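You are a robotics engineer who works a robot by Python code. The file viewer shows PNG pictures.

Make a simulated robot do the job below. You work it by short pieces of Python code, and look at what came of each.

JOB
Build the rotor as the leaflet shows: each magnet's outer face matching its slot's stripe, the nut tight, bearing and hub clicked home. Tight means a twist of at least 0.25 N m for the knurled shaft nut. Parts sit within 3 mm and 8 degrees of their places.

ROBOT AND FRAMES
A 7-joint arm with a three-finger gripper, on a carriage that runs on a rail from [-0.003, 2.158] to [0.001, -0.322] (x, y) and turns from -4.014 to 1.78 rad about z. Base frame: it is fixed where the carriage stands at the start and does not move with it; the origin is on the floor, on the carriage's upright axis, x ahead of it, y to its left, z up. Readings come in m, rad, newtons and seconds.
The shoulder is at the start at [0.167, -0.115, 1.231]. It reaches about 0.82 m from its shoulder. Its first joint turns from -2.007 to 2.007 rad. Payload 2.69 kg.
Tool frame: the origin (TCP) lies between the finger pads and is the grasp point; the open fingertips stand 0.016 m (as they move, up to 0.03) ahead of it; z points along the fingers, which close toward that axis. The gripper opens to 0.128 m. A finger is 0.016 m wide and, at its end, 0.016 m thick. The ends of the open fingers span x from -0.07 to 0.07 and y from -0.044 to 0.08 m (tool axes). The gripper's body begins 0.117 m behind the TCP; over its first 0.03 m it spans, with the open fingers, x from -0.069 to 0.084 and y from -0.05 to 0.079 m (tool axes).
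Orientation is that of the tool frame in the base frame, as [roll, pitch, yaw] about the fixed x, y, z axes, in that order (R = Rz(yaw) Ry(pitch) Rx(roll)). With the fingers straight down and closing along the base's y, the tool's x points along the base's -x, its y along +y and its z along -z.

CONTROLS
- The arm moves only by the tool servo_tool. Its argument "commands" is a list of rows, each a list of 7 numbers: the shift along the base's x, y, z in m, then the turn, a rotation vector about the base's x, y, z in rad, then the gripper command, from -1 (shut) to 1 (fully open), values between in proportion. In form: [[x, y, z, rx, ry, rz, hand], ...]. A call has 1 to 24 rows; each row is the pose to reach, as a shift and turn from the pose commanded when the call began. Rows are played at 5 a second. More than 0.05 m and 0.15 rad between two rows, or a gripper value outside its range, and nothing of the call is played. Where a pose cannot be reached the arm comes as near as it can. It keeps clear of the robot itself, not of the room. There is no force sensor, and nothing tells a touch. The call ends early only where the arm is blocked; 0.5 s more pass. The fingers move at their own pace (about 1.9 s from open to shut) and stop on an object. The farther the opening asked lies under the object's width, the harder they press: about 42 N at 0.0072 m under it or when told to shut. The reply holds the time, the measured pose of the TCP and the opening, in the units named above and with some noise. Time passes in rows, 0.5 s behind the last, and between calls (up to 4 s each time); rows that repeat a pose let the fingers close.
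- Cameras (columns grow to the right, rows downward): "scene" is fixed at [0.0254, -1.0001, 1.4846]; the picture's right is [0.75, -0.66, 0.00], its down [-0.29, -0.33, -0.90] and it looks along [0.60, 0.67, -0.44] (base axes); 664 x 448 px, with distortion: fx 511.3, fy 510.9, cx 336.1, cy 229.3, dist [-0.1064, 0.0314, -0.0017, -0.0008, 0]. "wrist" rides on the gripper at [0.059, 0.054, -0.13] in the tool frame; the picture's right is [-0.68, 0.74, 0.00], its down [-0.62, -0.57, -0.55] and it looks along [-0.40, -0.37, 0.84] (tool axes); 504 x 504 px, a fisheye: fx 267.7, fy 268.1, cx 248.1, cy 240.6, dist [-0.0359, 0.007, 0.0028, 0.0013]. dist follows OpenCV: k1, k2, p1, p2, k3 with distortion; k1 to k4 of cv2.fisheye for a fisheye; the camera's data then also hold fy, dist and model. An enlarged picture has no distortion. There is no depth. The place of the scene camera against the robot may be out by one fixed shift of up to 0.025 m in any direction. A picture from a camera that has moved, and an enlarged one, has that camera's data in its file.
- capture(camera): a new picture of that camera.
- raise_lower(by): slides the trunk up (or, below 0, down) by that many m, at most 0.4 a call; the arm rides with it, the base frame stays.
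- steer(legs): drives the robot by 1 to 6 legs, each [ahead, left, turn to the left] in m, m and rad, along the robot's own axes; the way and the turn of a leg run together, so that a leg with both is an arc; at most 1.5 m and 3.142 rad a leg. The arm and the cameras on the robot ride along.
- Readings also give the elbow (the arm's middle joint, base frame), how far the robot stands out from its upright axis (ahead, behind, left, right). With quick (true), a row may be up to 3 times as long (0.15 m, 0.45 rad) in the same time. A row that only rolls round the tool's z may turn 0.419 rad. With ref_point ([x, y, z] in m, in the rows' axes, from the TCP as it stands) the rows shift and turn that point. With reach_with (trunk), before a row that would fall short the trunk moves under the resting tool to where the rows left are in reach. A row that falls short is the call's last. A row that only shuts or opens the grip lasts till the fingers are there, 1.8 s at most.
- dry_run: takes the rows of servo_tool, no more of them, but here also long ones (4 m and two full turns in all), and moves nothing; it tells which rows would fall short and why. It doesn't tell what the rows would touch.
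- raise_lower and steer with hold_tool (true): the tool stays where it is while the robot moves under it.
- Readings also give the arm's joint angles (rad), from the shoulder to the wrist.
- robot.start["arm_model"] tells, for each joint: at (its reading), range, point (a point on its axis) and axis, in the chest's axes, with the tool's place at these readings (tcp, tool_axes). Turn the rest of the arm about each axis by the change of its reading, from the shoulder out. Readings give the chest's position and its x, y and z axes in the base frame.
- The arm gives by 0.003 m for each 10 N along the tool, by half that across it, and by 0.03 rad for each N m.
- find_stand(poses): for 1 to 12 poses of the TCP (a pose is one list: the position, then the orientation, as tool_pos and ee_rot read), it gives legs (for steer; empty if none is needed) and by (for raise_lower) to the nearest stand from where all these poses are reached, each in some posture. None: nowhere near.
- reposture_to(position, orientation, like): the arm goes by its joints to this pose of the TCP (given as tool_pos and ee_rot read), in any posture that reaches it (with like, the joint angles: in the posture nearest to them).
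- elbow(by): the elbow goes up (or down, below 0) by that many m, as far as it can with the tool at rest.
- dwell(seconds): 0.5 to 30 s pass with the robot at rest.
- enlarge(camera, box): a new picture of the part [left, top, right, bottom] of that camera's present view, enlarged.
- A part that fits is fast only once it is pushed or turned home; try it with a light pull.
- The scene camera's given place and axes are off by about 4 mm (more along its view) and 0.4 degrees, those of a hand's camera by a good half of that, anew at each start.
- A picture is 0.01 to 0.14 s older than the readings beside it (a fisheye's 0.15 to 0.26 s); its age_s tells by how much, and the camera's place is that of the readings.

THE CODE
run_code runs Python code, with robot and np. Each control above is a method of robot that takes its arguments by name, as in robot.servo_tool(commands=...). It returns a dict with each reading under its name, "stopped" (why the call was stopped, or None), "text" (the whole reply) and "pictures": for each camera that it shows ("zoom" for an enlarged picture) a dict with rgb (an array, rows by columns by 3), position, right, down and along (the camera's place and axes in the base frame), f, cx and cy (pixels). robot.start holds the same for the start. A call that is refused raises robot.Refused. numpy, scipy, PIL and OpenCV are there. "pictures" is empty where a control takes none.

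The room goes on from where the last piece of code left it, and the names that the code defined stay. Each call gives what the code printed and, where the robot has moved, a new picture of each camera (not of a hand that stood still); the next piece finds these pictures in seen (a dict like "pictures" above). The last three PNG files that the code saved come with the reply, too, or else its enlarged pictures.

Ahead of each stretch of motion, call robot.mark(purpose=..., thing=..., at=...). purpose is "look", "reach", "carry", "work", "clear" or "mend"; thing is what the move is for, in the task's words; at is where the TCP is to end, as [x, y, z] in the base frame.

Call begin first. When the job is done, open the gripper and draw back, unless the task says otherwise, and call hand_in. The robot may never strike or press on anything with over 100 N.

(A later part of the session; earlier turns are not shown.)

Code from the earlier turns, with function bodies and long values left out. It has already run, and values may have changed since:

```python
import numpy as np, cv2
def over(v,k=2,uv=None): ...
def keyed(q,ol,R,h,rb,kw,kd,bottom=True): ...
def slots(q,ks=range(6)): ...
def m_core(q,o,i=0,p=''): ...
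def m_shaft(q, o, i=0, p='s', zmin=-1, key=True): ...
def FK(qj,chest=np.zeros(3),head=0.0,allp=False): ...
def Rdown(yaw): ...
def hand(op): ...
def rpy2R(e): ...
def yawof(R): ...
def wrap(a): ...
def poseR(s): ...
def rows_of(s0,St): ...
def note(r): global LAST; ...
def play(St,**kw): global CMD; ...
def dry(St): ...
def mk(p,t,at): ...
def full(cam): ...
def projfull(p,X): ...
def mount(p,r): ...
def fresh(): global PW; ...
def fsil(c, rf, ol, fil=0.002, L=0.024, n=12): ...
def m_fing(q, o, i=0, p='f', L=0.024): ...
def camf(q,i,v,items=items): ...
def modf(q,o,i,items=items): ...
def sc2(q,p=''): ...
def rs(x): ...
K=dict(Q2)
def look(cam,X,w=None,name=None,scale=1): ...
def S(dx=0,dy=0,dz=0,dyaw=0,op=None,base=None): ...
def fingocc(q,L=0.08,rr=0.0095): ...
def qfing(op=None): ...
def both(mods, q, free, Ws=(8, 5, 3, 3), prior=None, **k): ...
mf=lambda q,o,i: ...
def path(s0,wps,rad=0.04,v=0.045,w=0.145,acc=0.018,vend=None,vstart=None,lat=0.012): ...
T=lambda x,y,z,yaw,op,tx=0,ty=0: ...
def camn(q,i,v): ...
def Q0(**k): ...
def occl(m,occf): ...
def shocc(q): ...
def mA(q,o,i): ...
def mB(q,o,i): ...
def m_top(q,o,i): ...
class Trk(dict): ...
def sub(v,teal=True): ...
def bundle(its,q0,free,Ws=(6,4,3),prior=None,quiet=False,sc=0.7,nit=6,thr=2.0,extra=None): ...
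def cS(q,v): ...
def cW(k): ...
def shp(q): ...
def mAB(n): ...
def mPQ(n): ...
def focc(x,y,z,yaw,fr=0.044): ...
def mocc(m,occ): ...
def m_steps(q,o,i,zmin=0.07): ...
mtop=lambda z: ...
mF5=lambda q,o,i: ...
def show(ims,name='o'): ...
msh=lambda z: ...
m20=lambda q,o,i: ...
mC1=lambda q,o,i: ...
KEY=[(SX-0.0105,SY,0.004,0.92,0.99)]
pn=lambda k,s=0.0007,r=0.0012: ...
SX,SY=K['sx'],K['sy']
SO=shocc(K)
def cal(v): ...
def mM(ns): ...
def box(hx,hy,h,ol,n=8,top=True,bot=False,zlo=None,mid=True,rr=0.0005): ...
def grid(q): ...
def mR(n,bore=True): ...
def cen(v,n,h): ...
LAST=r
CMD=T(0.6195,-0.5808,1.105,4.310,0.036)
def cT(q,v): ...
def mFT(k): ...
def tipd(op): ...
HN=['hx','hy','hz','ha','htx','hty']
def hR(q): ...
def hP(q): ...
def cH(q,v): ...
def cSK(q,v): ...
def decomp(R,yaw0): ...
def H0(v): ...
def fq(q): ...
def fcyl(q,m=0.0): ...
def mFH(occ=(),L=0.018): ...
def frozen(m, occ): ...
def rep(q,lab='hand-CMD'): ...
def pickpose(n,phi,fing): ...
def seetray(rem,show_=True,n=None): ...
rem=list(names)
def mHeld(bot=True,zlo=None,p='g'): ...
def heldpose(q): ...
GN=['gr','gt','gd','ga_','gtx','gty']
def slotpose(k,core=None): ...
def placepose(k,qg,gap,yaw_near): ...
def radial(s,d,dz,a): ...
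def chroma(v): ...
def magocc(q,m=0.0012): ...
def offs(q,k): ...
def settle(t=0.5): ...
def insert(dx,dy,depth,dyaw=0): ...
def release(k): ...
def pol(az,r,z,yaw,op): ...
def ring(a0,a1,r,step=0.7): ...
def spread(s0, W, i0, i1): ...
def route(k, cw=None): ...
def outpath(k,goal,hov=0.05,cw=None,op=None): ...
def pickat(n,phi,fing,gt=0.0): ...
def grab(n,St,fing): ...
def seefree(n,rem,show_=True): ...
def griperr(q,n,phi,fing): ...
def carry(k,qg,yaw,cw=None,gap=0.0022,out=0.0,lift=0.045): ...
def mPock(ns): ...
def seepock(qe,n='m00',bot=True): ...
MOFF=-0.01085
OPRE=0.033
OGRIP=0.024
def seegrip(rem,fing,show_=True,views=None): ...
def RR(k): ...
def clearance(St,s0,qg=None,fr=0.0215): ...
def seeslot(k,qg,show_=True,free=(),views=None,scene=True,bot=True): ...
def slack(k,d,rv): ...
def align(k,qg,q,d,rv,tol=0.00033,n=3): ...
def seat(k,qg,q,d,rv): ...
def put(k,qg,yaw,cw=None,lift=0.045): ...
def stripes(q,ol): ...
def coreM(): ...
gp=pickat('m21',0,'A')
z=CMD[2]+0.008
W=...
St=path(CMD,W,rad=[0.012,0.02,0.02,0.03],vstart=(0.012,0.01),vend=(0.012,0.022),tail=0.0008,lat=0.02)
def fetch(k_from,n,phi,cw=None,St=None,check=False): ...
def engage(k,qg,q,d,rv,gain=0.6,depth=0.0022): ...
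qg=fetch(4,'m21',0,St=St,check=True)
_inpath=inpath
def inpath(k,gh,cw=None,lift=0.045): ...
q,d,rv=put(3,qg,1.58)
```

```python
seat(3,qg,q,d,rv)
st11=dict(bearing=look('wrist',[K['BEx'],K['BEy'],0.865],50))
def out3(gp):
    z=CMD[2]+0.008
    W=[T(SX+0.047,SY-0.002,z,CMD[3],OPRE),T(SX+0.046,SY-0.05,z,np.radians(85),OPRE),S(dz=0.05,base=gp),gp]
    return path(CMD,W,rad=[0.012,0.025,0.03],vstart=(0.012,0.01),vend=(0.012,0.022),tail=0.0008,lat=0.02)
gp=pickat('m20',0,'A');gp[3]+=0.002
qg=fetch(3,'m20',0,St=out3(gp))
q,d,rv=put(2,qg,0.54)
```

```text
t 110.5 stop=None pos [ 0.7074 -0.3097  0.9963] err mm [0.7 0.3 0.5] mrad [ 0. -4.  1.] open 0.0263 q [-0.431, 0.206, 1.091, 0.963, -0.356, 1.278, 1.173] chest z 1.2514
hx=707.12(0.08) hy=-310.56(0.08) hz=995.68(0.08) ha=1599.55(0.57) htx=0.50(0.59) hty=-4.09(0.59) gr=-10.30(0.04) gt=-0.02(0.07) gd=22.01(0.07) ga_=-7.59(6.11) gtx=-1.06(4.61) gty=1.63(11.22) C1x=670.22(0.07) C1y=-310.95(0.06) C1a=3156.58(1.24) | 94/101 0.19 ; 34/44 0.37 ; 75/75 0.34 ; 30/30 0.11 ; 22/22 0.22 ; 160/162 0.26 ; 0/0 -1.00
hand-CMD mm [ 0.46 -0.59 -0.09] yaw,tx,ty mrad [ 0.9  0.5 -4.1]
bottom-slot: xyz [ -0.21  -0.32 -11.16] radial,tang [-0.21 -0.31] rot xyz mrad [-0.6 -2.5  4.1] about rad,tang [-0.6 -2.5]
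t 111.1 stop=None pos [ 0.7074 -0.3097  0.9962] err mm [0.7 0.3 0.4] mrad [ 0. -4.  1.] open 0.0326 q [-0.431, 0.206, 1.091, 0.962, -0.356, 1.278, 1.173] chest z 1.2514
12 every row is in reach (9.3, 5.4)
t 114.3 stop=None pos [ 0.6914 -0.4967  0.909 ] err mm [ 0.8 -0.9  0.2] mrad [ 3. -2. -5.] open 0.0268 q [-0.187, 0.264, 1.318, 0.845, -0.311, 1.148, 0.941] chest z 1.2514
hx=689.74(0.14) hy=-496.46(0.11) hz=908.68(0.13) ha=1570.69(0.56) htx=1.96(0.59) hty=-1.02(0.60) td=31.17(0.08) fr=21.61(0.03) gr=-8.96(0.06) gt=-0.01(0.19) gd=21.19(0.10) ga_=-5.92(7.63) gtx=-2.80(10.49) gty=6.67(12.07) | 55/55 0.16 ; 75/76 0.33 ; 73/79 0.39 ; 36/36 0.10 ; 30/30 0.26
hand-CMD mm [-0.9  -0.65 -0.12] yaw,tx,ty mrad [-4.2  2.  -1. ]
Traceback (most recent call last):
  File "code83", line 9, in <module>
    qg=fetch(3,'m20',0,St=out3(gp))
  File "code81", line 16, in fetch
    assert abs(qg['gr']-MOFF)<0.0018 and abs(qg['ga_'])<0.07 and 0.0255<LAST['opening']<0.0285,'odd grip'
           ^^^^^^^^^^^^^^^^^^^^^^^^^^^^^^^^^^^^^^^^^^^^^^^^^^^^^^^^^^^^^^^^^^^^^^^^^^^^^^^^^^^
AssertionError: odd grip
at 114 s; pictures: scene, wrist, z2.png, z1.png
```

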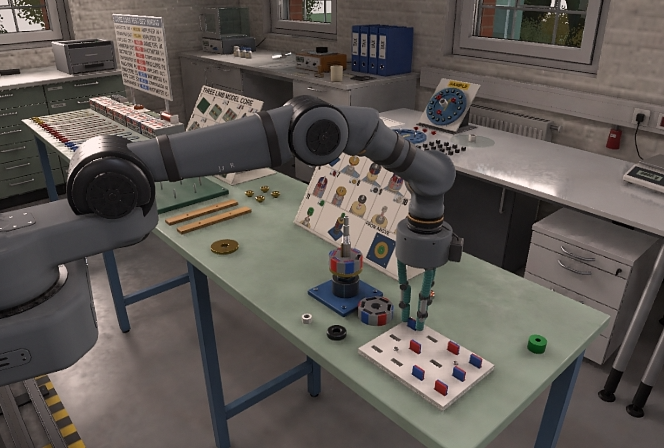

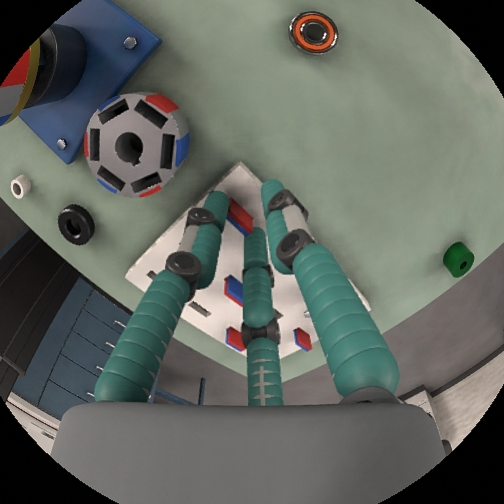

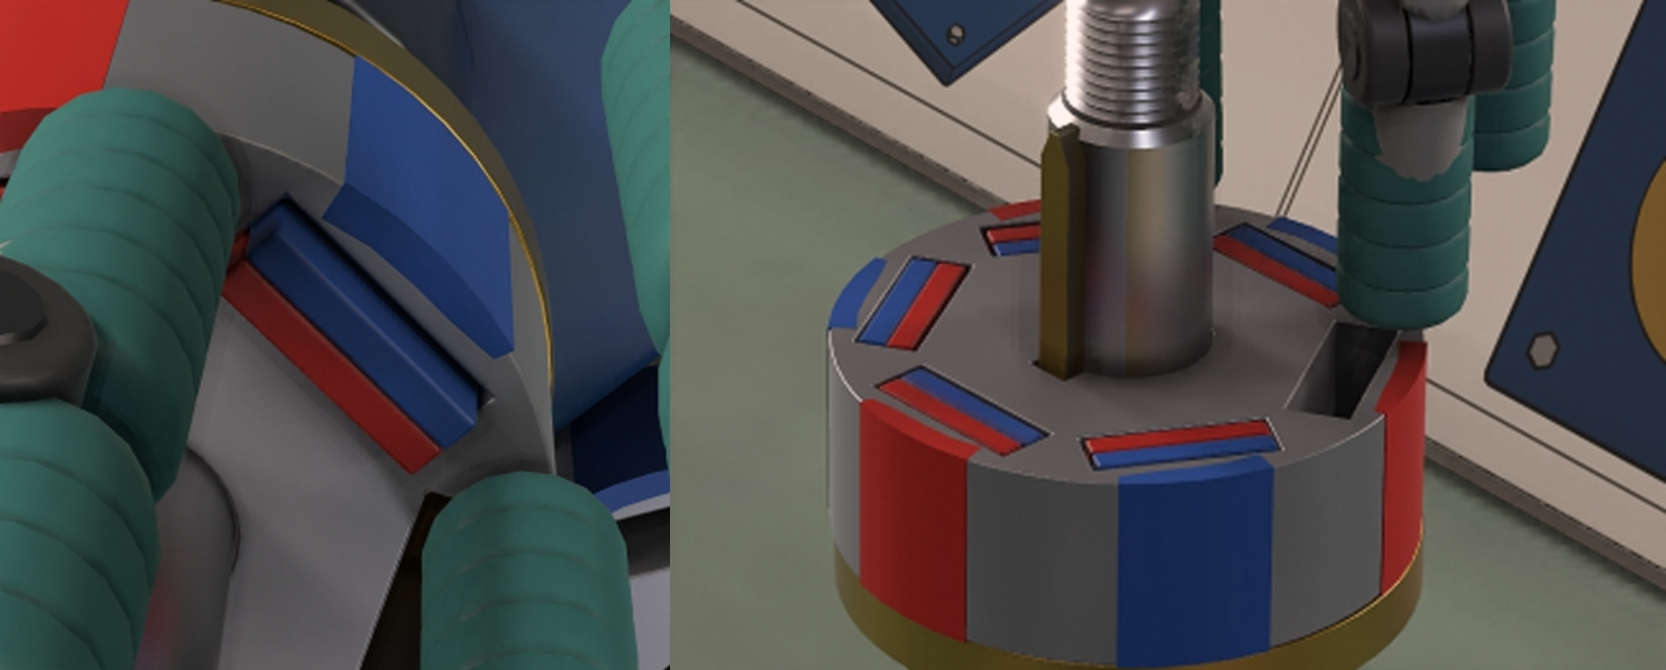

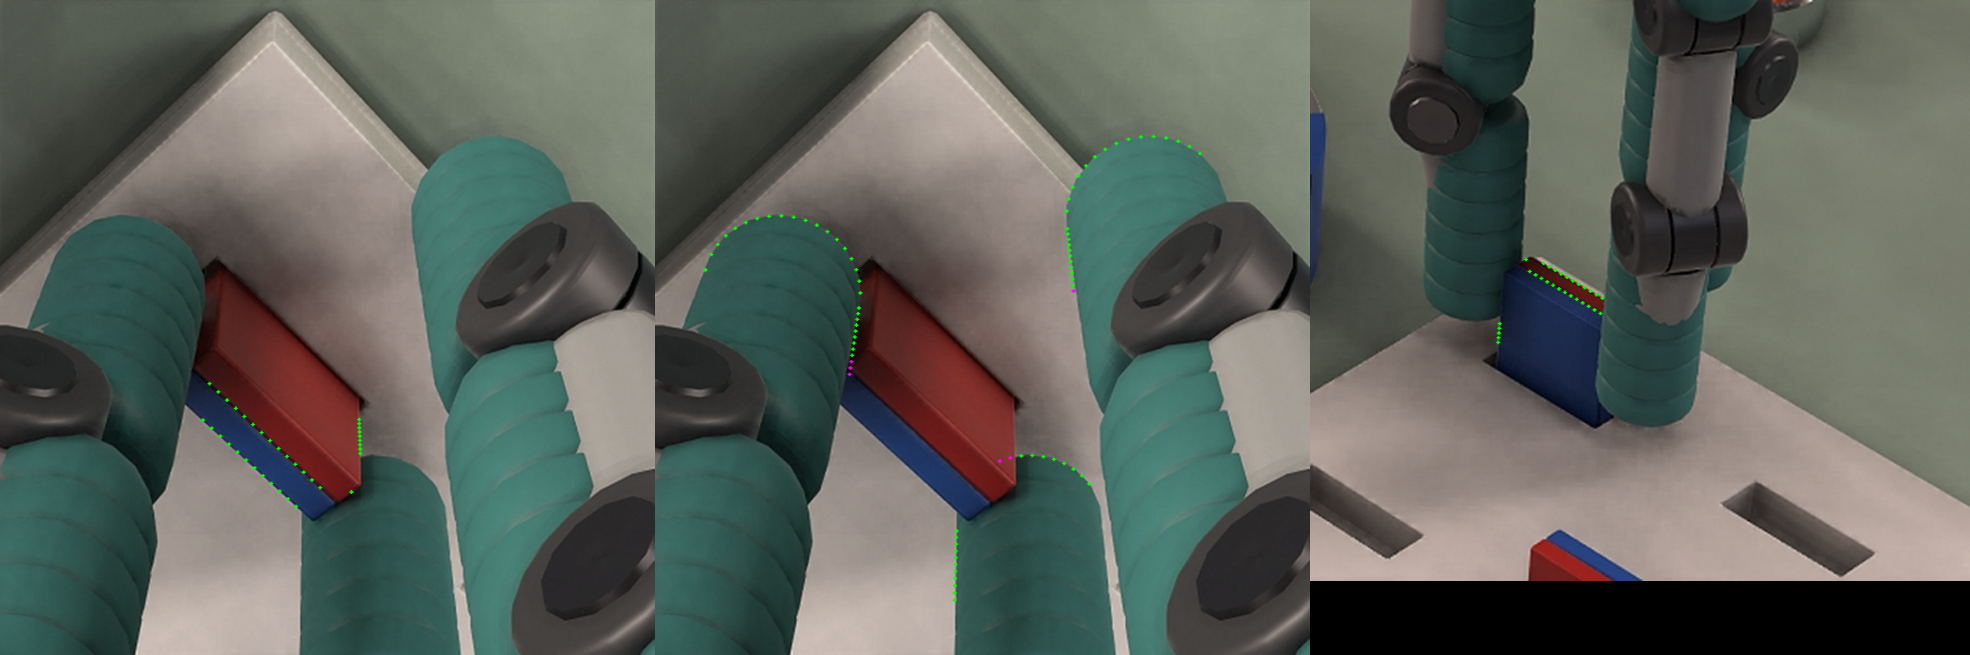

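```python
import inspect
qg,e,vs=seegrip(rem,'A'); qg['gt']=0
print({k:round(qg[k],5) for k in GN})
```

```text
hx=689.74(0.14) hy=-496.46(0.11) hz=908.68(0.13) ha=1570.69(0.56) htx=1.96(0.59) hty=-1.02(0.60) td=31.17(0.08) fr=21.61(0.03) gr=-8.96(0.06) gt=-0.01(0.19) gd=21.19(0.10) ga_=-6.16(7.63) gtx=-2.94(10.48) gty=6.70(12.05) | 55/55 0.15 ; 75/76 0.33 ; 73/79 0.38 ; 36/36 0.11 ; 30/30 0.25
hand-CMD mm [-0.9  -0.65 -0.12] yaw,tx,ty mrad [-4.2  2.  -1. ]
{'gr': np.float64(-0.00896), 'gt': 0, 'gd': np.float64(0.02119), 'ga_': np.float64(-0.00616), 'gtx': np.float64(-0.00294), 'gty': np.float64(0.0067)}
at 114 s; pictures: z1.png
```

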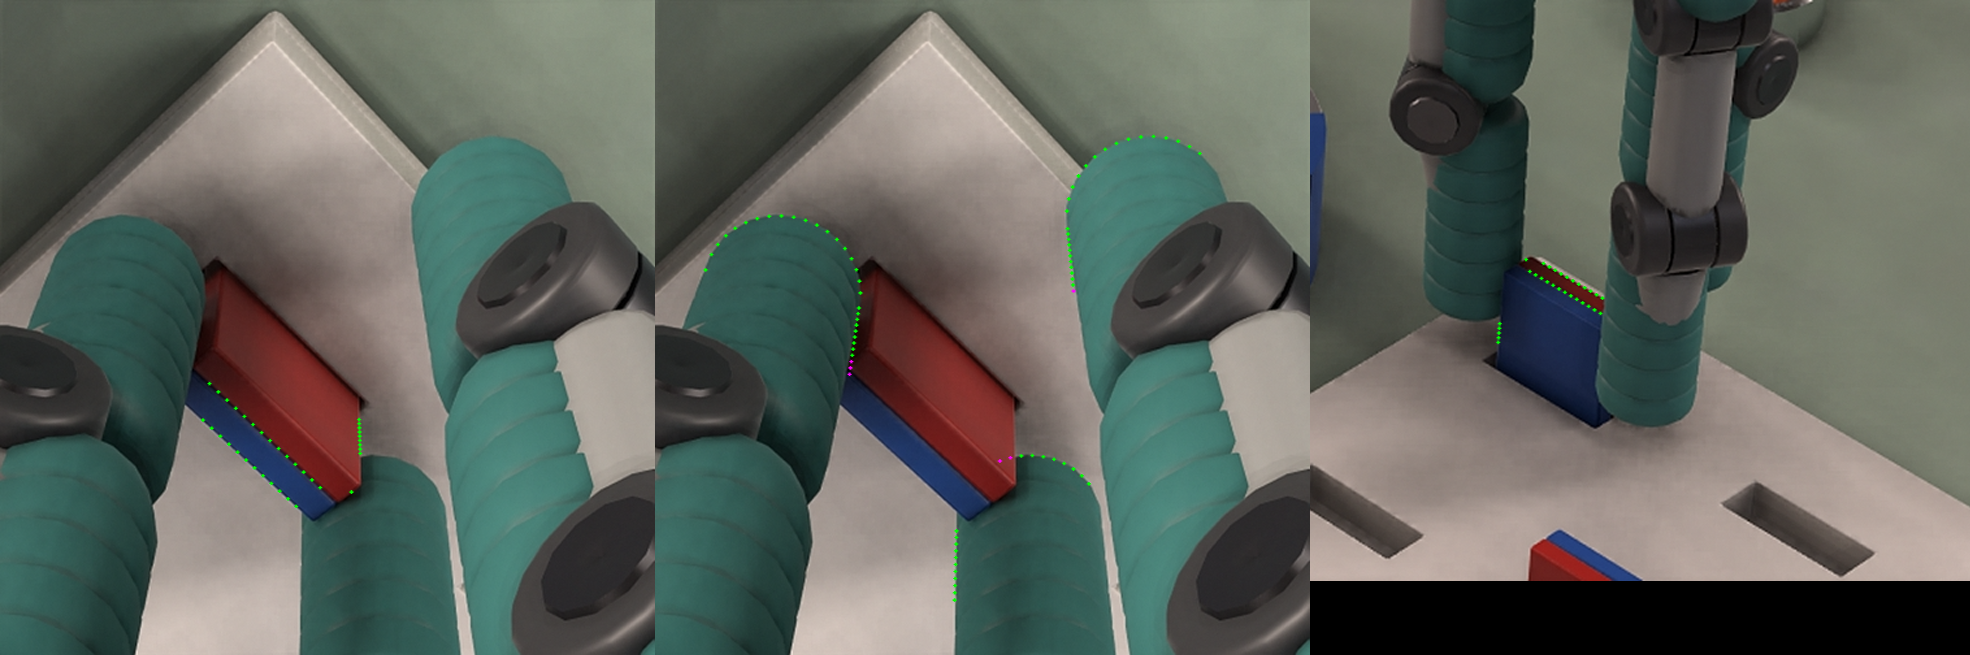

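```python
VB=look('wrist',np.array([0.8035,-0.4342,0.863]),60); VH=look('wrist',np.array([0.8190,-0.6924,0.868]),60)
VW2=look('wrist',CMD[:3]-[0,0,0.03],260); CMD_VB=CMD.copy(); QG_VB=dict(qg)
sb=look('scene',np.array([0.8035,-0.4342,0.863]),70); sh=look('scene',np.array([0.8190,-0.6924,0.868]),70)
show([VB.rgb,VH.rgb],'z1');show([sb.rgb,sh.rgb],'z2')
print({k:round(v,4) for k,v in K.items() if k[:2] in('BE','HU','NU','SP')})
```

```text
{'SPx': np.float64(0.5476), 'SPy': np.float64(-0.3287), 'SPR': np.float64(0.01), 'SPrb': np.float64(0.0063), 'SPh': np.float64(0.0119), 'SPc': 0, 'NUx': np.float64(0.5624), 'NUy': np.float64(-0.4034), 'NUR': np.float64(0.019), 'NUrb': np.float64(0.0099), 'NUh': np.float64(0.0119), 'NUc': 0.0015, 'BEx': np.float64(0.8035), 'BEy': np.float64(-0.4342), 'BER': np.float64(0.0159), 'BErb': np.float64(0.0062), 'BEh': np.float64(0.0094), 'BEc': 0, 'HUx': np.float64(0.819), 'HUy': np.float64(-0.6924), 'HUR': np.float64(0.0169), 'HUrb': np.float64(0.0052), 'HUh': np.float64(0.0201), 'HUc': 0}
at 114 s; pictures: z1.png, z2.png
```

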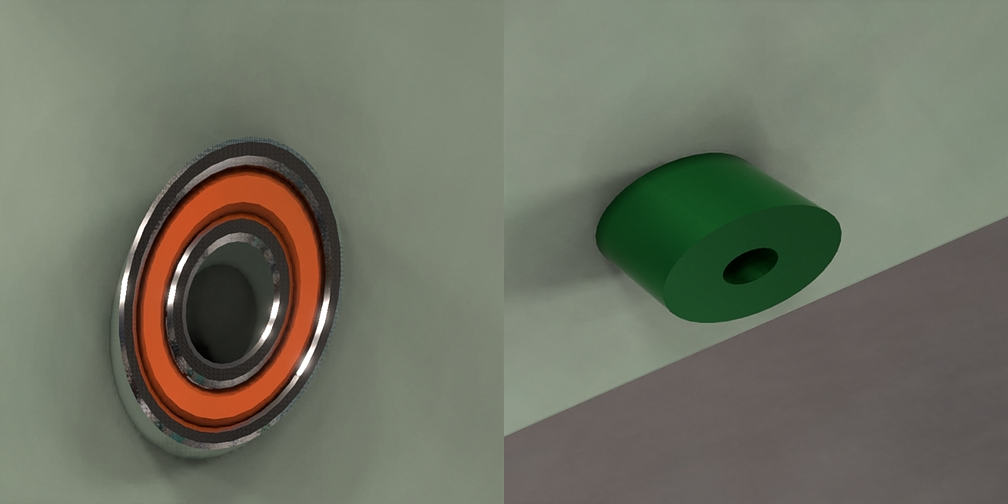

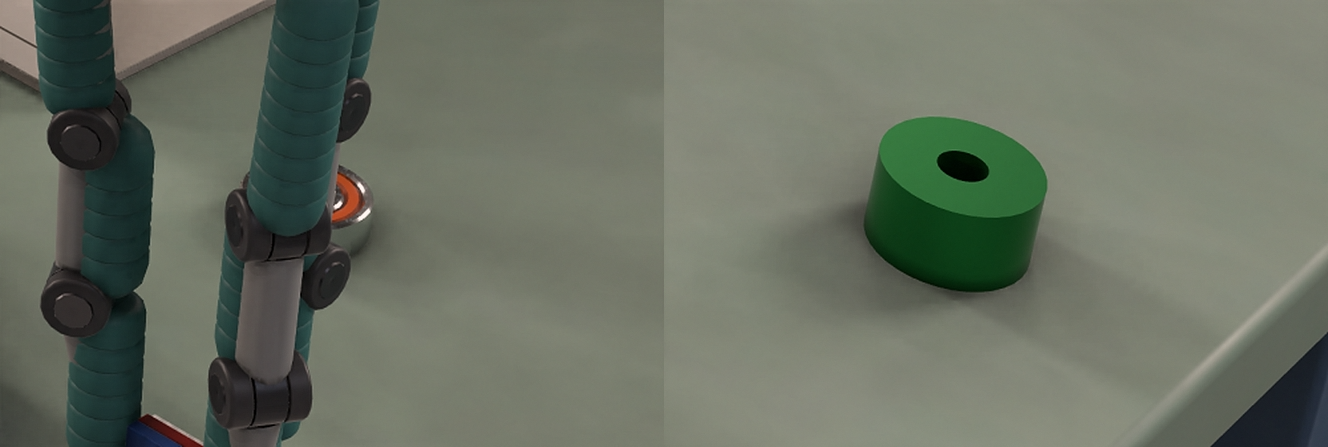

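```python
q,d,rv=put(2,qg,0.54)
```

```text
15 every row is in reach (10.1, 2.2)
t 117.7 stop=None pos [ 0.6888 -0.3406  1.0083] err mm [0.6 1.  0.1] mrad [ 2. -1. -2.] open 0.0268 q [-0.616, 0.513, 1.044, 1.007, -0.356, 1.283, 2.103] chest z 1.2513
t 118.2 stop=None pos [ 0.6886 -0.3406  1.0083] err mm [0.4 1.  0.1] mrad [ 2. -1. -2.] open 0.0268 q [-0.616, 0.513, 1.044, 1.007, -0.356, 1.283, 2.103] chest z 1.2513
hx=688.88(0.07) hy=-341.95(0.08) hz=1008.33(0.08) ha=544.74(0.58) htx=1.42(0.57) hty=-1.15(0.58) gr=-8.89(0.05) gt=0.00(0.06) gd=21.18(0.08) ga_=0.18(4.25) gtx=-2.22(3.79) gty=0.87(2.34) C1x=670.18(0.08) C1y=-310.91(0.07) C1a=3156.76(1.43) | 104/106 0.26 ; 52/53 0.33 ; 97/107 0.39 ; 54/55 0.09 ; 33/33 0.32 ; 134/143 0.38 ; 0/0 -1.00
hand-CMD mm [ 0.68 -0.32  0.16] yaw,tx,ty mrad [-1.   1.4 -1.1]
bottom-slot: xyz [ 0.28 -0.23  2.37] radial,tang [0.34 0.12] rot xyz mrad [1.  1.2 4.1] about rad,tang [-0.5  1.5]
t 119.3 stop=None pos [ 0.6889 -0.3425  1.0027] err mm [ 0.9 -1.  -0.9] mrad [ 1.  0. -2.] open 0.0268 q [-0.618, 0.517, 1.052, 1.009, -0.353, 1.271, 2.107] chest z 1.2513
hx=688.94(0.08) hy=-342.02(0.08) hz=1003.64(0.08) ha=544.79(0.58) htx=0.56(0.58) hty=-0.27(0.59) gr=-8.88(0.05) gt=-0.00(0.07) gd=21.18(0.09) ga_=0.75(5.68) gtx=-2.30(4.67) gty=4.25(10.14) C1x=670.19(0.08) C1y=-310.91(0.07) C1a=3157.09(1.47) | 98/104 0.31 ; 46/50 0.44 ; 98/107 0.38 ; 33/34 0.08 ; 3/3 0.12 ; 124/131 0.38 ; 0/0 -1.00
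hand-CMD mm [ 0.9  -0.54  0.03] yaw,tx,ty mrad [-1.   0.6 -0.3]
bottom-slot: xyz [ 0.23 -0.3  -2.33] radial,tang [0.37 0.04] rot xyz mrad [3.  3.9 4.4] about rad,tang [-1.8  4.6]
at 119 s; pictures: scene, wrist, z1.png
```

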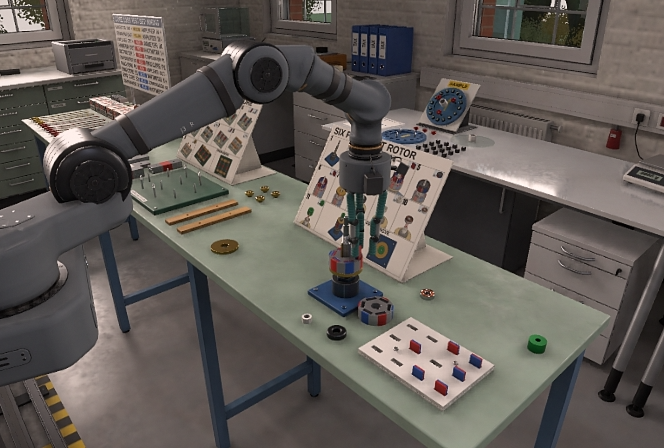

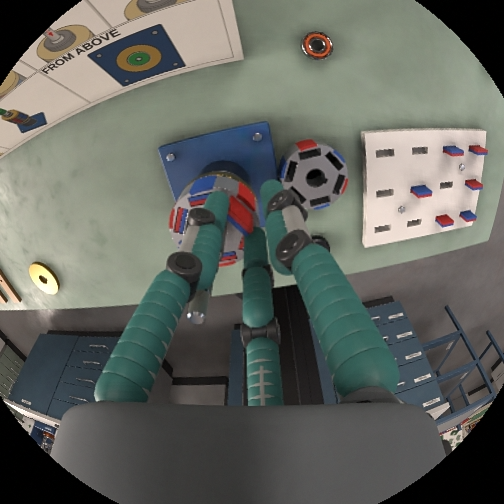

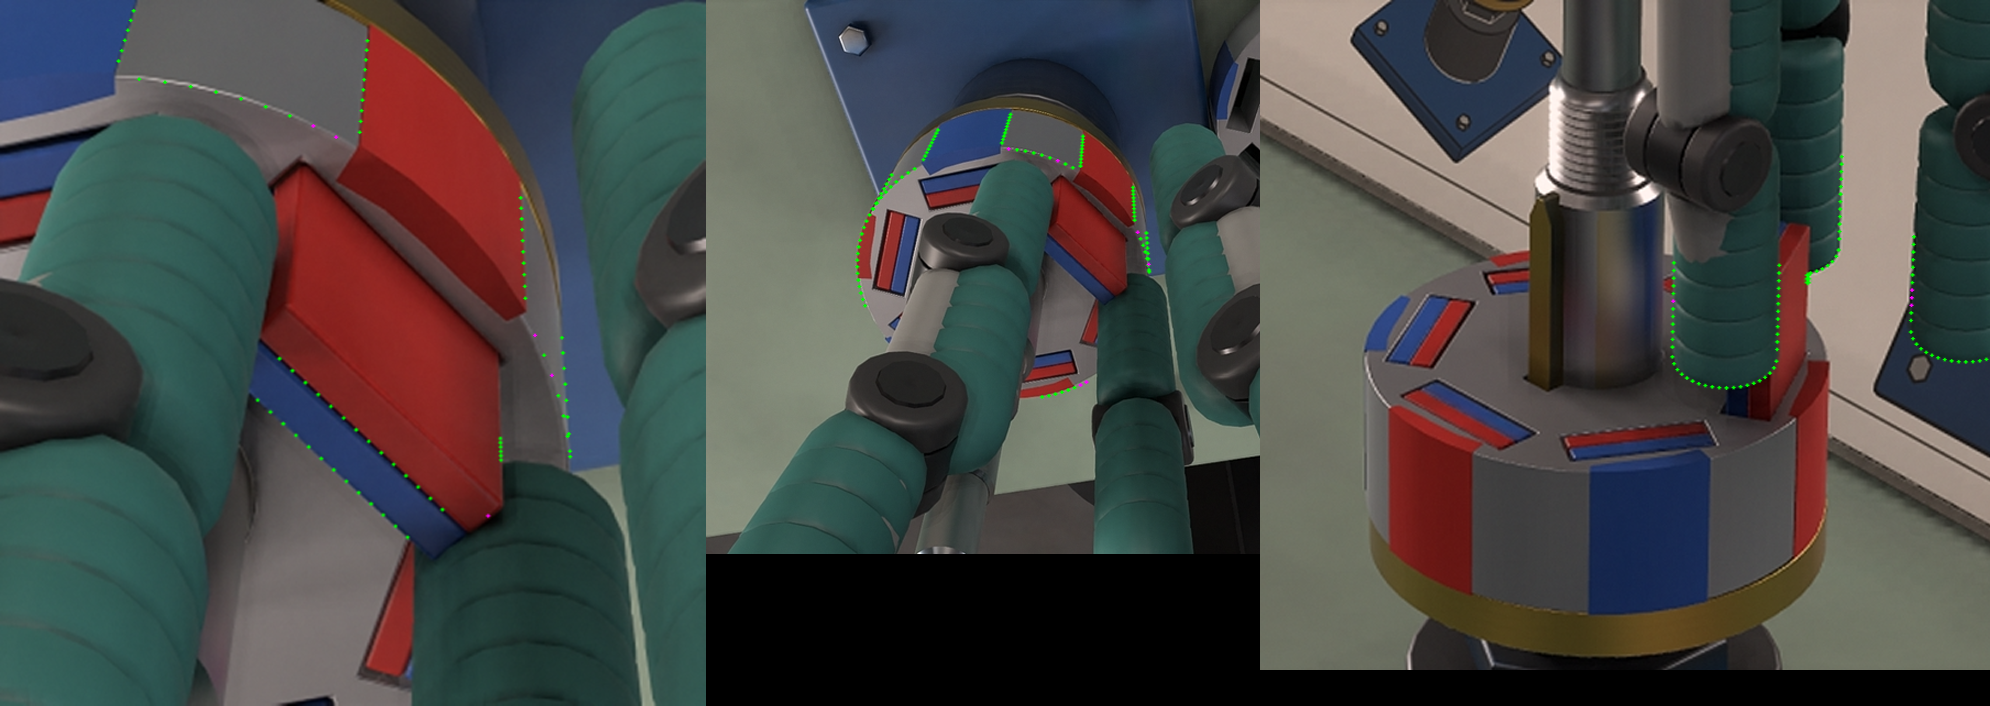

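```python
seat(2,qg,q,d,rv)
```

```text
t 120.4 stop=None pos [ 0.6888 -0.3409  0.9953] err mm [0.9 0.4 0.9] mrad [ 2. -1. -2.] open 0.0268 q [-0.623, 0.522, 1.072, 1.012, -0.344, 1.244, 2.114] chest z 1.2513
hx=688.91(0.08) hy=-342.02(0.08) hz=994.75(0.09) ha=544.86(0.58) htx=-0.17(0.58) hty=-1.21(0.59) gr=-8.87(0.05) gt=-0.01(0.07) gd=21.17(0.09) ga_=0.40(5.61) gtx=-2.34(4.68) gty=3.97(10.21) C1x=670.18(0.08) C1y=-310.89(0.08) C1a=3157.61(1.58) | 89/90 0.26 ; 36/36 0.33 ; 102/107 0.36 ; 32/33 0.12 ; 3/3 0.12 ; 122/126 0.42 ; 0/0 -1.00
hand-CMD mm [ 0.98 -0.69  0.32] yaw,tx,ty mrad [-0.9 -0.2 -1.2]
bottom-slot: xyz [  0.25  -0.37 -11.21] radial,tang [0.45 0.03] rot xyz mrad [2.  2.9 3.6] about rad,tang [-1.4  3.2]
t 121.0 stop=None pos [ 0.6888 -0.341   0.9952] err mm [0.9 0.3 0.8] mrad [ 2. -1. -2.] open 0.0329 q [-0.623, 0.522, 1.072, 1.012, -0.344, 1.244, 2.114] chest z 1.2513
at 121 s; pictures: scene, wrist, z2.png
```

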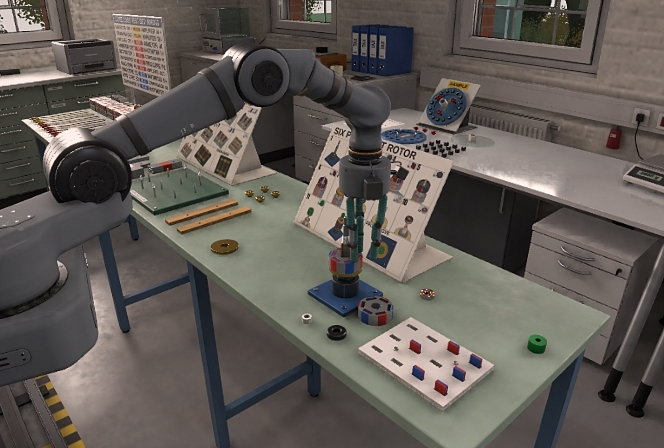

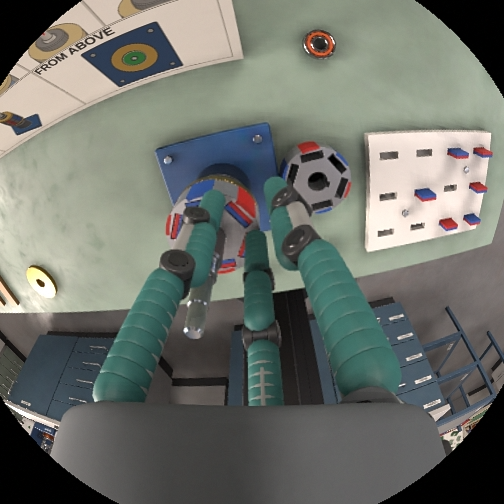

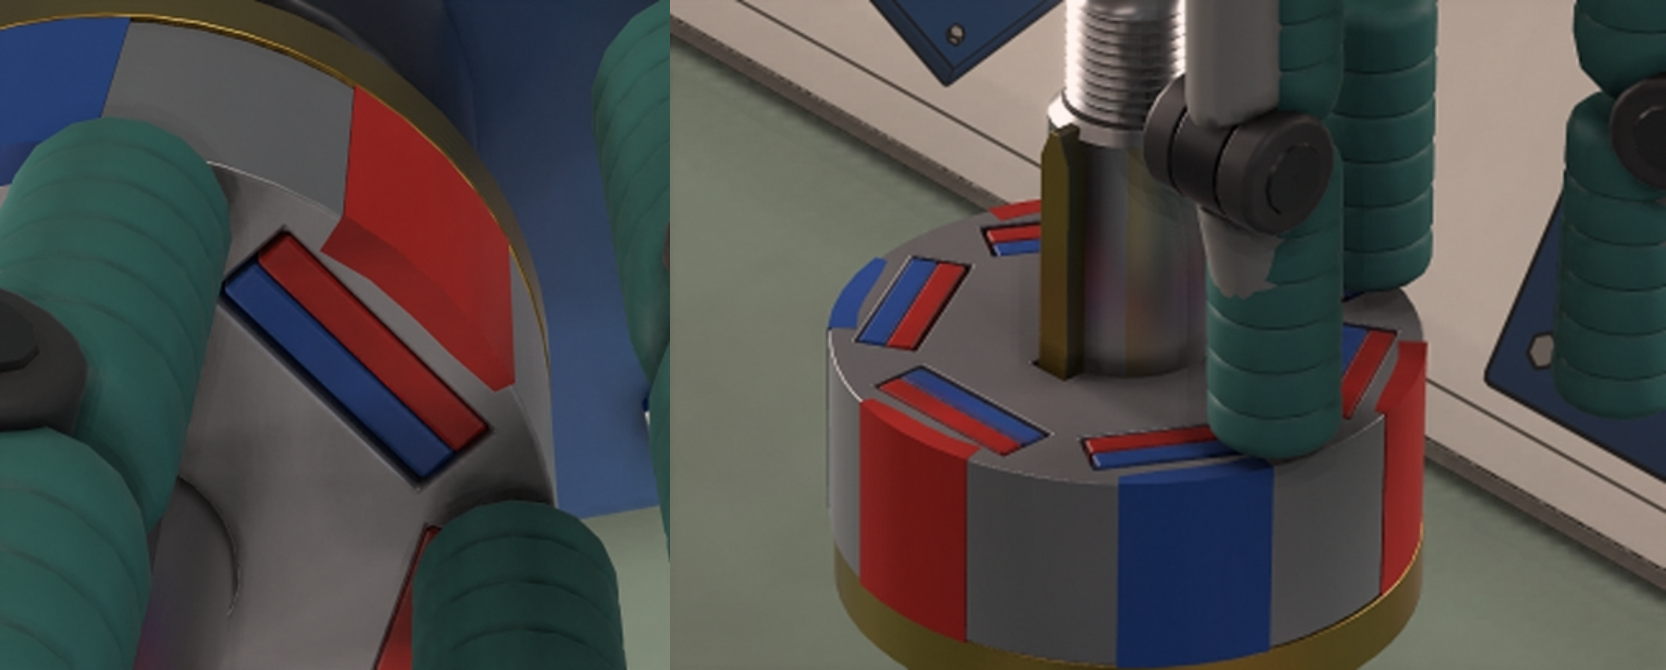

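```python
print({k:round(float(v),4) for k,v in K.items() if not k.startswith('m') or k in('mz',)})
print(SO,KEY)
XB=np.array([K['Bx'],K['By'],0.8826])
w=look('wrist',XB,100); s=look('scene',XB,90)
show([cv2.resize(w.rgb,None,fx=1.4,fy=1.4),cv2.resize(s.rgb,None,fx=1.5,fy=1.5)],'z1')
```

```text
{'cR': 0.036, 'ch': 0.0248, 'rb': 0.0103, 'kw': 0.0029, 'kd': 0.0132, 'ri': 0.023, 'ro': 0.0309, 'sw': 0.0114, 'pR': 0.0357, 'ph': 0.0077, 'prb': 0.0103, 'pkw': 0.0029, 'pkd': 0.0132, 'r0': 0.0149, 'r1': 0.0099, 'r3': 0.006, 'r4': 0.005, 'c4': 0.0012, 'h1': 0.064, 'h2': 0.08, 'h3': 0.1041, 'h4': 0.122, 'kr': 0.0124, 'kh': 0.0024, 'tz': 0.8576, 'cx': -0.0016, 'cy': -0.0054, 'cz': -0.0016, 'cu': -0.0014, 'cv': -0.0024, 'cw': -0.0017, 'wx': 0.0005, 'wy': -0.0, 'wz': -0.0025, 'wu': 0.0013, 'wv': -0.0026, 'ww': 0.0017, 'n0x': 0.0002, 'n0y': 0.0005, 'n0z': 0.0001, 'n0u': 0.0008, 'n0v': -0.0006, 'n0w': 0.0008, 'n1x': 0.0001, 'n1y': -0.0009, 'n1z': -0.0004, 'n1u': -0.0014, 'n1v': 0.0001, 'n1w': -0.0011, 'n2x': -0.0003, 'n2y': -0.0003, 'n2z': -0.0003, 'n2u': -0.0006, 'n2v': 0.0, 'n2w': 0.0003, 'Ax': 0.6067, 'Ay': -0.1666, 'Aa': 0.6782, 'Bx': 0.6664, 'By': -0.408, 'Ba': -1.9914, 'Px': 0.5855, 'Py': 0.0612, 'Pa': -1.5861, 'Qx': 0.7199, 'Qy': -0.0999, 'Qa': 2.7741, 'sx': 0.6703, 'sy': -0.3111, 'sz': 0.9277, 'sa': 3.1454, 'fx': 0.7055, 'fy': -0.1046, 'fz': 0.9116, 'fa': 0.839, 'fr': 0.0509, 'rf': 0.0079, 'fil': 0.002, 'c4z': 0.0012, 'cf': -0.0013, 'wf': -0.0007, 'dp': -0.0003, 'H3x': 0.6716, 'H3y': -0.3108, 'H3z': 1.0315, 'H3a': 3.1548, 'H3tx': -0.0023, 'H3ty': 0.0015, 'H4x': 0.6703, 'H4y': -0.3115, 'H4z': 0.9369, 'H4a': 3.147, 'H6x': 0.6709, 'H6y': -0.3113, 'H6z': 1.0437, 'H6a': 3.1523, 'H6tx': 0.0046, 'H6ty': 0.0057, 'f5x': 0.6062, 'f5y': -0.1662, 'f5z': 0.8647, 'f5a': -0.1431, 'n3x': -0.001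, 'n3y': -0.0005, 'n3z': 0.0009, 'n3u': -0.0001, 'n3v': 0.0011, 'n3w': 0.0, 'n4x': 0.0001, 'n4y': -0.0001, 'n4z': 0.0013, 'n4u': -0.0003, 'n4v': 0.0006, 'n4w': -0.0005, 'n5x': 0.0002, 'n5y': 0.0003, 'n5z': -0.0005, 'n5u': 0.0003, 'n5v': -0.0004, 'n5w': 0.0001, 'n6x': -0.0004, 'n6y': 0.0003, 'n6z': 0.0002, 'n6u': 0.0, 'n6v': 0.0011, 'n6w': -0.0002, 'C1x': 0.6702, 'C1y': -0.3109, 'C1z': 0.9601, 'C1a': 3.1556, 'n8x': -0.0002, 'n8y': 0.0002, 'n8z': -0.0003, 'n8u': 0.0007, 'n8v': 0.0, 'n8w': 0.0002, 'mz': 0.8875, 'SPx': 0.5476, 'SPy': -0.3287, 'SPR': 0.01, 'SPrb': 0.0063, 'SPh': 0.0119, 'SPc': 0.0, 'NUx': 0.5624, 'NUy': -0.4034, 'NUR': 0.019, 'NUrb': 0.0099, 'NUh': 0.0119, 'NUc': 0.0015, 'BEx': 0.8035, 'BEy': -0.4342, 'BER': 0.0159, 'BErb': 0.0062, 'BEh': 0.0094, 'BEc': 0.0, 'HUx': 0.819, 'HUy': -0.6924, 'HUR': 0.0169, 'HUrb': 0.0052, 'HUh': 0.0201, 'HUc': 0.0, 'dfa': -0.002, 'gx': 0.5804, 'gy': -0.4959, 'pa': 0.0044, 'pb': 0.0121, 'pz': 0.8694, 'sh': 0.263}
[(np.float64(0.6703037249274747), np.float64(-0.3111328109484853), 0.0105, np.float64(0.9277319495067092), np.float64(0.9917319495067092)), (np.float64(0.6703037249274747), np.float64(-0.3111328109484853), 0.0085, np.float64(0.9917319495067092), np.float64(1.0077319495067092)), (np.float64(0.6703037249274747), np.float64(-0.3111328109484853), 0.0065, np.float64(1.0077319495067092), np.float64(1.0297319495067092)), (np.float64(0.6703037249274747), np.float64(-0.3111328109484853), 0.0055, np.float64(1.0297319495067092), np.float64(1.0502319495067092))] [(np.float64(0.6597143263593647), np.float64(-0.3111624241117288), 0.004, 0.92, 0.99)]
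at 121 s; pictures: z1.png
```

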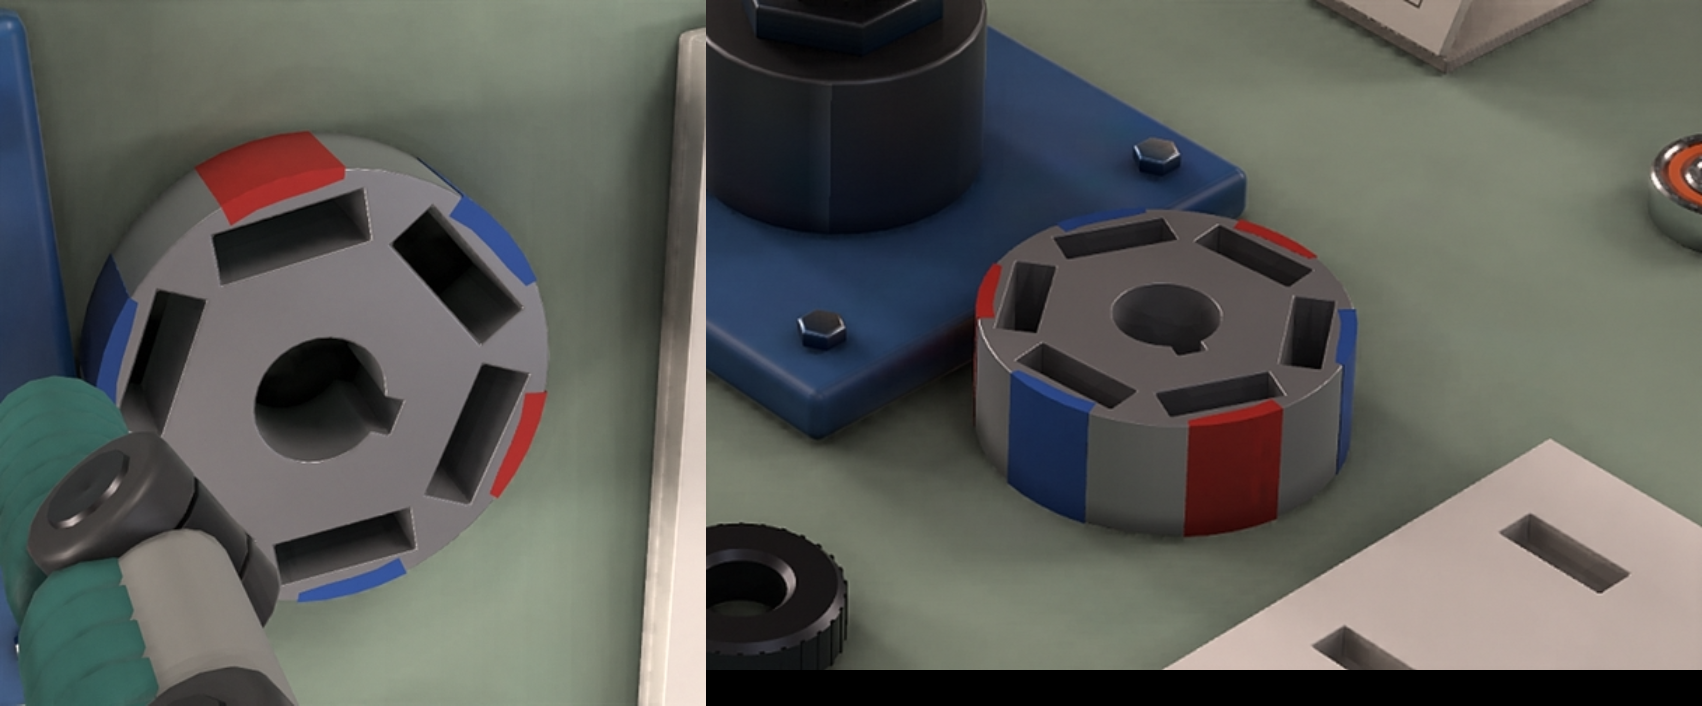

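```python
w2=look('wrist',[SX,SY,K['C1z']],160)
q,pr_=H0(w)
oc=lambda q:fcyl(q,0.0005)+SO+KEY
sF=look('scene',[SX,SY,K['C1z']+0.008],72)
fo=lambda q:fcyl(q,-0.0012)+SO+KEY+[(SX,SY,0.036,0.92,K['C1z'])]
I=[(sub(w2),frozen(coreM(),oc),cH),(sub(sF,False),frozen(mFH(),fo),cSK),(sub(w),frozen(mAB('B'),oc),cH),(sub(s),frozen(mAB('B'),oc),cSK)]
q=bundle(I,q,HN+['Bx','By','Ba'],(8,5,3,3),prior=pr_);rep(q)
show([over(I[2][0],1.4),over(I[3][0],1.5)],'z1')
print([round(tipd(o),4) for o in(0.033,0.064,0.07,0.072,0.082,0.086)])
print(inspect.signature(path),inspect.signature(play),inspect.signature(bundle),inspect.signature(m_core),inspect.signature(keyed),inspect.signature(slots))
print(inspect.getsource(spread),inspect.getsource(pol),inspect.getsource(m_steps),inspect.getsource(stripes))
```

```text
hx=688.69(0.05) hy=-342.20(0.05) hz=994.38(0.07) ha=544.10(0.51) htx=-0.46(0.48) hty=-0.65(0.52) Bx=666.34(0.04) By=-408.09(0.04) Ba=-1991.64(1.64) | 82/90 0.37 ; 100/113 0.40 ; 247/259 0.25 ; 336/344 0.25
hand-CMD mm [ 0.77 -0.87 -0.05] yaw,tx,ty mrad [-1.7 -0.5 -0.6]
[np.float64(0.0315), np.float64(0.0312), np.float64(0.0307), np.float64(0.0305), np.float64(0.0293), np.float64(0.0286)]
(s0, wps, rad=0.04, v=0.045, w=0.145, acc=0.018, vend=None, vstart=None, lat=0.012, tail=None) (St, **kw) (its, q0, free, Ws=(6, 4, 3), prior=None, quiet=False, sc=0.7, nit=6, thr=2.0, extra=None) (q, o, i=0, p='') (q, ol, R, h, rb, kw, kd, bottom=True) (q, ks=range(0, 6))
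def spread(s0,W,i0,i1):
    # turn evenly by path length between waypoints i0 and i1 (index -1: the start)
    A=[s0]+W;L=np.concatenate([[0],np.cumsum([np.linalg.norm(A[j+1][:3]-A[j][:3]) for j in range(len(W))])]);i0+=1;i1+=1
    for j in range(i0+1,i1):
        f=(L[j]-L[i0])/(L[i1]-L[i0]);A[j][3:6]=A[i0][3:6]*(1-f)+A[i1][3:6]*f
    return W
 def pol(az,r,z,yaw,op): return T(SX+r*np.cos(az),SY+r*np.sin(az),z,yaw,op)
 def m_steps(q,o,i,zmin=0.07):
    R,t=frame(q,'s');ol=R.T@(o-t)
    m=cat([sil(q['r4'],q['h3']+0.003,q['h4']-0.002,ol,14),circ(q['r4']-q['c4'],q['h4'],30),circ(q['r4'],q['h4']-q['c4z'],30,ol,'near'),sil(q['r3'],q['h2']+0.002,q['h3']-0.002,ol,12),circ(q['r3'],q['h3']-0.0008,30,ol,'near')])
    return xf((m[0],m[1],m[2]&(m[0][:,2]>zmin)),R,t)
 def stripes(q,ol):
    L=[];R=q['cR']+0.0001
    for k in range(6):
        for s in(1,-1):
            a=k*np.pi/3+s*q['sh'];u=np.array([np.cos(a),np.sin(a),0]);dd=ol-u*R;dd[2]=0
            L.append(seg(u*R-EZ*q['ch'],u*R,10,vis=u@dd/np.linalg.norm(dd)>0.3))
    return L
at 121 s; pictures: z1.png
```

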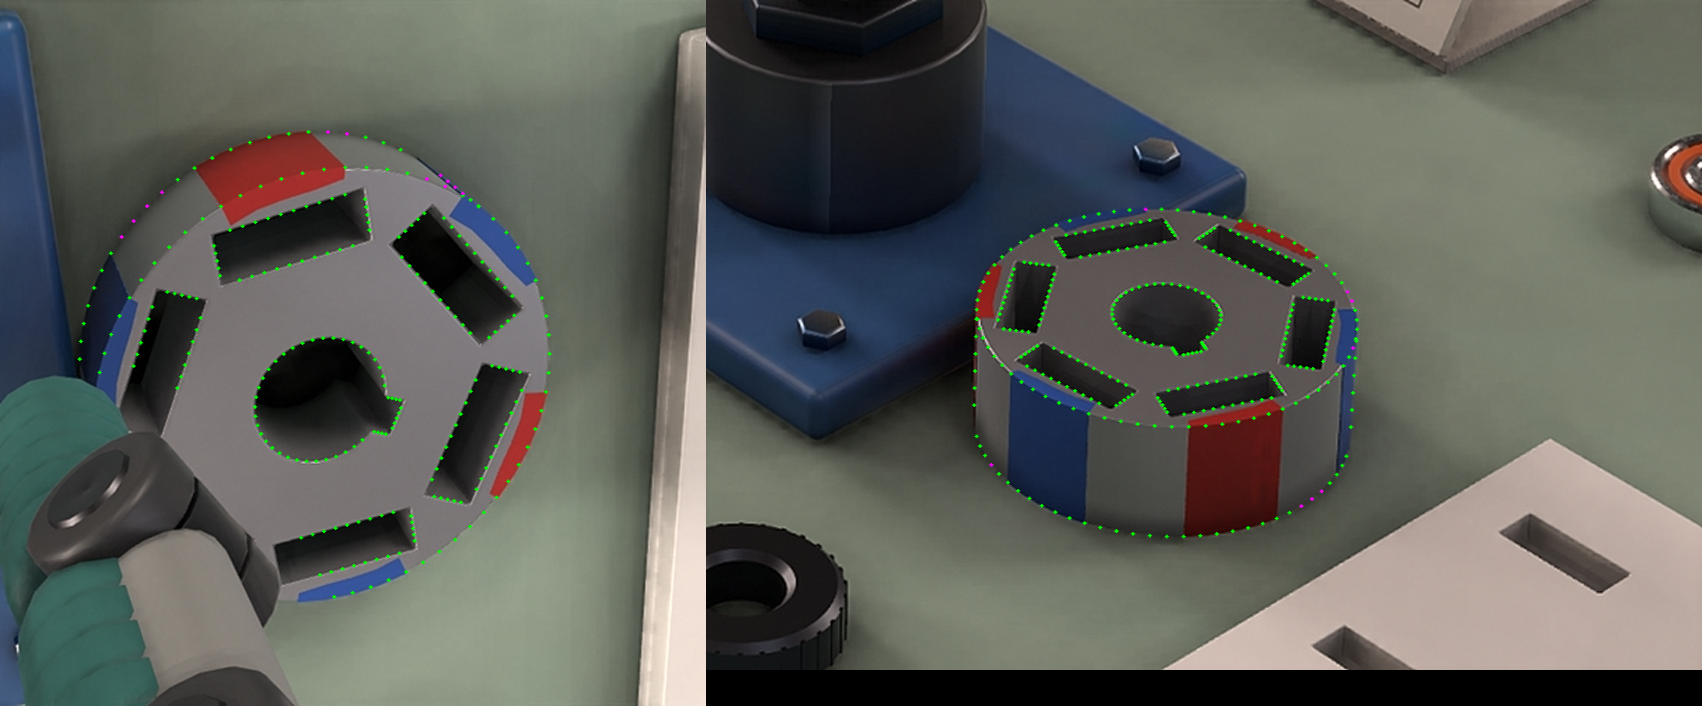

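```python
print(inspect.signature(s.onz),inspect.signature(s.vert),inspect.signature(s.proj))
def P_(x,y): return np.array([(x-706)/1.5,y/1.5])
for nm,px,z in (('bolt near',(822,321),0.873),('bolt far',(1157,149),0.873),('corner near top',(818,400),0.868),('corner near bot',(818,437),0.8576),('corner far top',(1243,176),0.868),('corner far bot',(1245,211),0.8576),('tray corner',(1550,441),0.8695)):
    try: print(nm,np.round(s.onz(P_(*px),z),4))
    except Exception as e: print(nm,np.round(s.onz(*P_(*px),z),4))
K.update({k:q[k] for k in('Bx','By','Ba')})
gB=T(K['Bx']-0.0005,K['By']+0.0004,0.9025,np.radians(91),0.083)
W=[T(SX+0.026,SY-0.047,CMD[2]+0.010,CMD[3]+0.12,0.036),T(gB[0]+0.004,gB[1]+0.004,0.992,1.35,0.05),S(dz=0.035,base=gB),gB]
St=path(CMD,W,rad=[0.02,0.03,0.02],vstart=(0.012,0.01),vend=(0.012,0.022),tail=0.0008,lat=0.02)
print(np.round(St,4));print(dry(St),clearance(St,CMD))
for i in range(len(St)): print(i,clearance(St[i:i+1],St[i]),end=';')
```

```text
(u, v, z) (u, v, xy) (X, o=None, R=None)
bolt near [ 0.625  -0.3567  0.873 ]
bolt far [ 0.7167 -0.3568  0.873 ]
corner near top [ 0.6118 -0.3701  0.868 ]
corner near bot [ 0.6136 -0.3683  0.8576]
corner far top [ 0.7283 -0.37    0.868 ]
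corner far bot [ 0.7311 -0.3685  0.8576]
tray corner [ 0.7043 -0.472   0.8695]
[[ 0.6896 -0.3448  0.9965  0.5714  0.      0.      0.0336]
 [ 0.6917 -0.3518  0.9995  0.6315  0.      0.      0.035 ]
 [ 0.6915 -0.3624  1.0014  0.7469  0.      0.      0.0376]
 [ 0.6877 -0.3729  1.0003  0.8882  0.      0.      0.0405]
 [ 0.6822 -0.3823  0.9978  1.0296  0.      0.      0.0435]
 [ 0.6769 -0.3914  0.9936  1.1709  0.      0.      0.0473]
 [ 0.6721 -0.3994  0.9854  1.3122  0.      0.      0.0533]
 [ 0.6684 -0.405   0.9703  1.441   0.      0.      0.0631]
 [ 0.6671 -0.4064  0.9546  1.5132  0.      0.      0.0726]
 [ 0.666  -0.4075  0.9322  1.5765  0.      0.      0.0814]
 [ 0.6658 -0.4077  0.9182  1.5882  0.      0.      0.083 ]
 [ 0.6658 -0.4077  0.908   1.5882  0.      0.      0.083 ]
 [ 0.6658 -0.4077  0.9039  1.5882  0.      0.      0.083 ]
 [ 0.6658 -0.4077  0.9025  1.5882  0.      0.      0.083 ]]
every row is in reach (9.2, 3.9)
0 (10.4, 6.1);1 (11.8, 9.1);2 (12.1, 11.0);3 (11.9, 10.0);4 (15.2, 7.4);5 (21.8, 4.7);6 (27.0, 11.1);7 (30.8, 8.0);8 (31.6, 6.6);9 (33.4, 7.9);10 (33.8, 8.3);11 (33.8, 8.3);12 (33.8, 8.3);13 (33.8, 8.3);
at 121 s; pictures: scene, wrist
```

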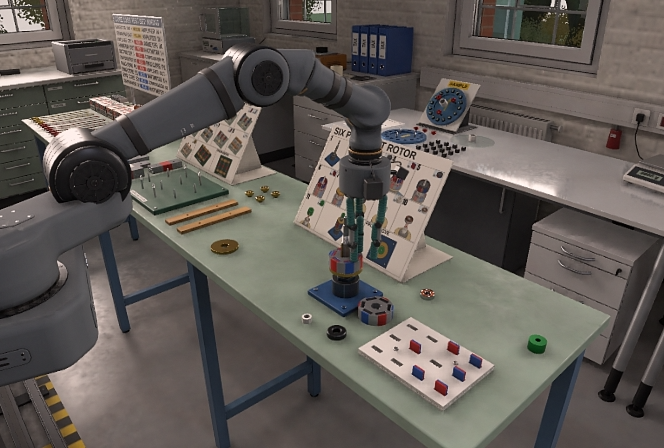

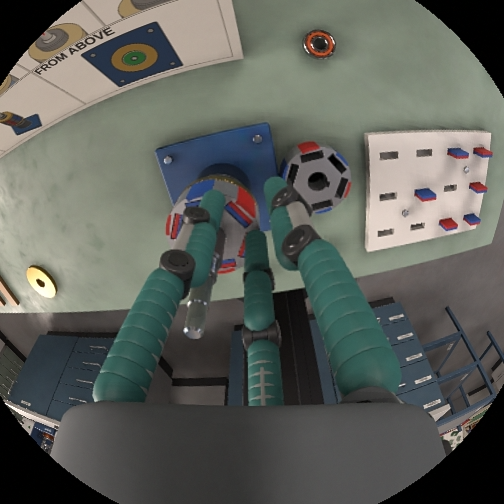

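```python
mk('reach','second core',gB)
play(np.vstack([St,S(base=gB,op=0.064)]));fresh()
w=look('wrist',XB,130); s=look('scene',XB+[0,0,0.01],100);s2=look('scene',np.array([SX,SY,1.03]),140)
show([cv2.resize(w.rgb,None,fx=1.3,fy=1.3),s.rgb,s2.rgb],'z1')
```

```text
t 125.2 stop=None pos [ 0.6661 -0.4078  0.9038] err mm [ 0.3 -0.1  1.3] mrad [ 1.  3. -5.] open 0.0715 q [-0.454, 0.449, 1.192, 1.171, -0.239, 0.911, 1.082] chest z 1.2513
at 125 s; pictures: scene, wrist, z1.png
```

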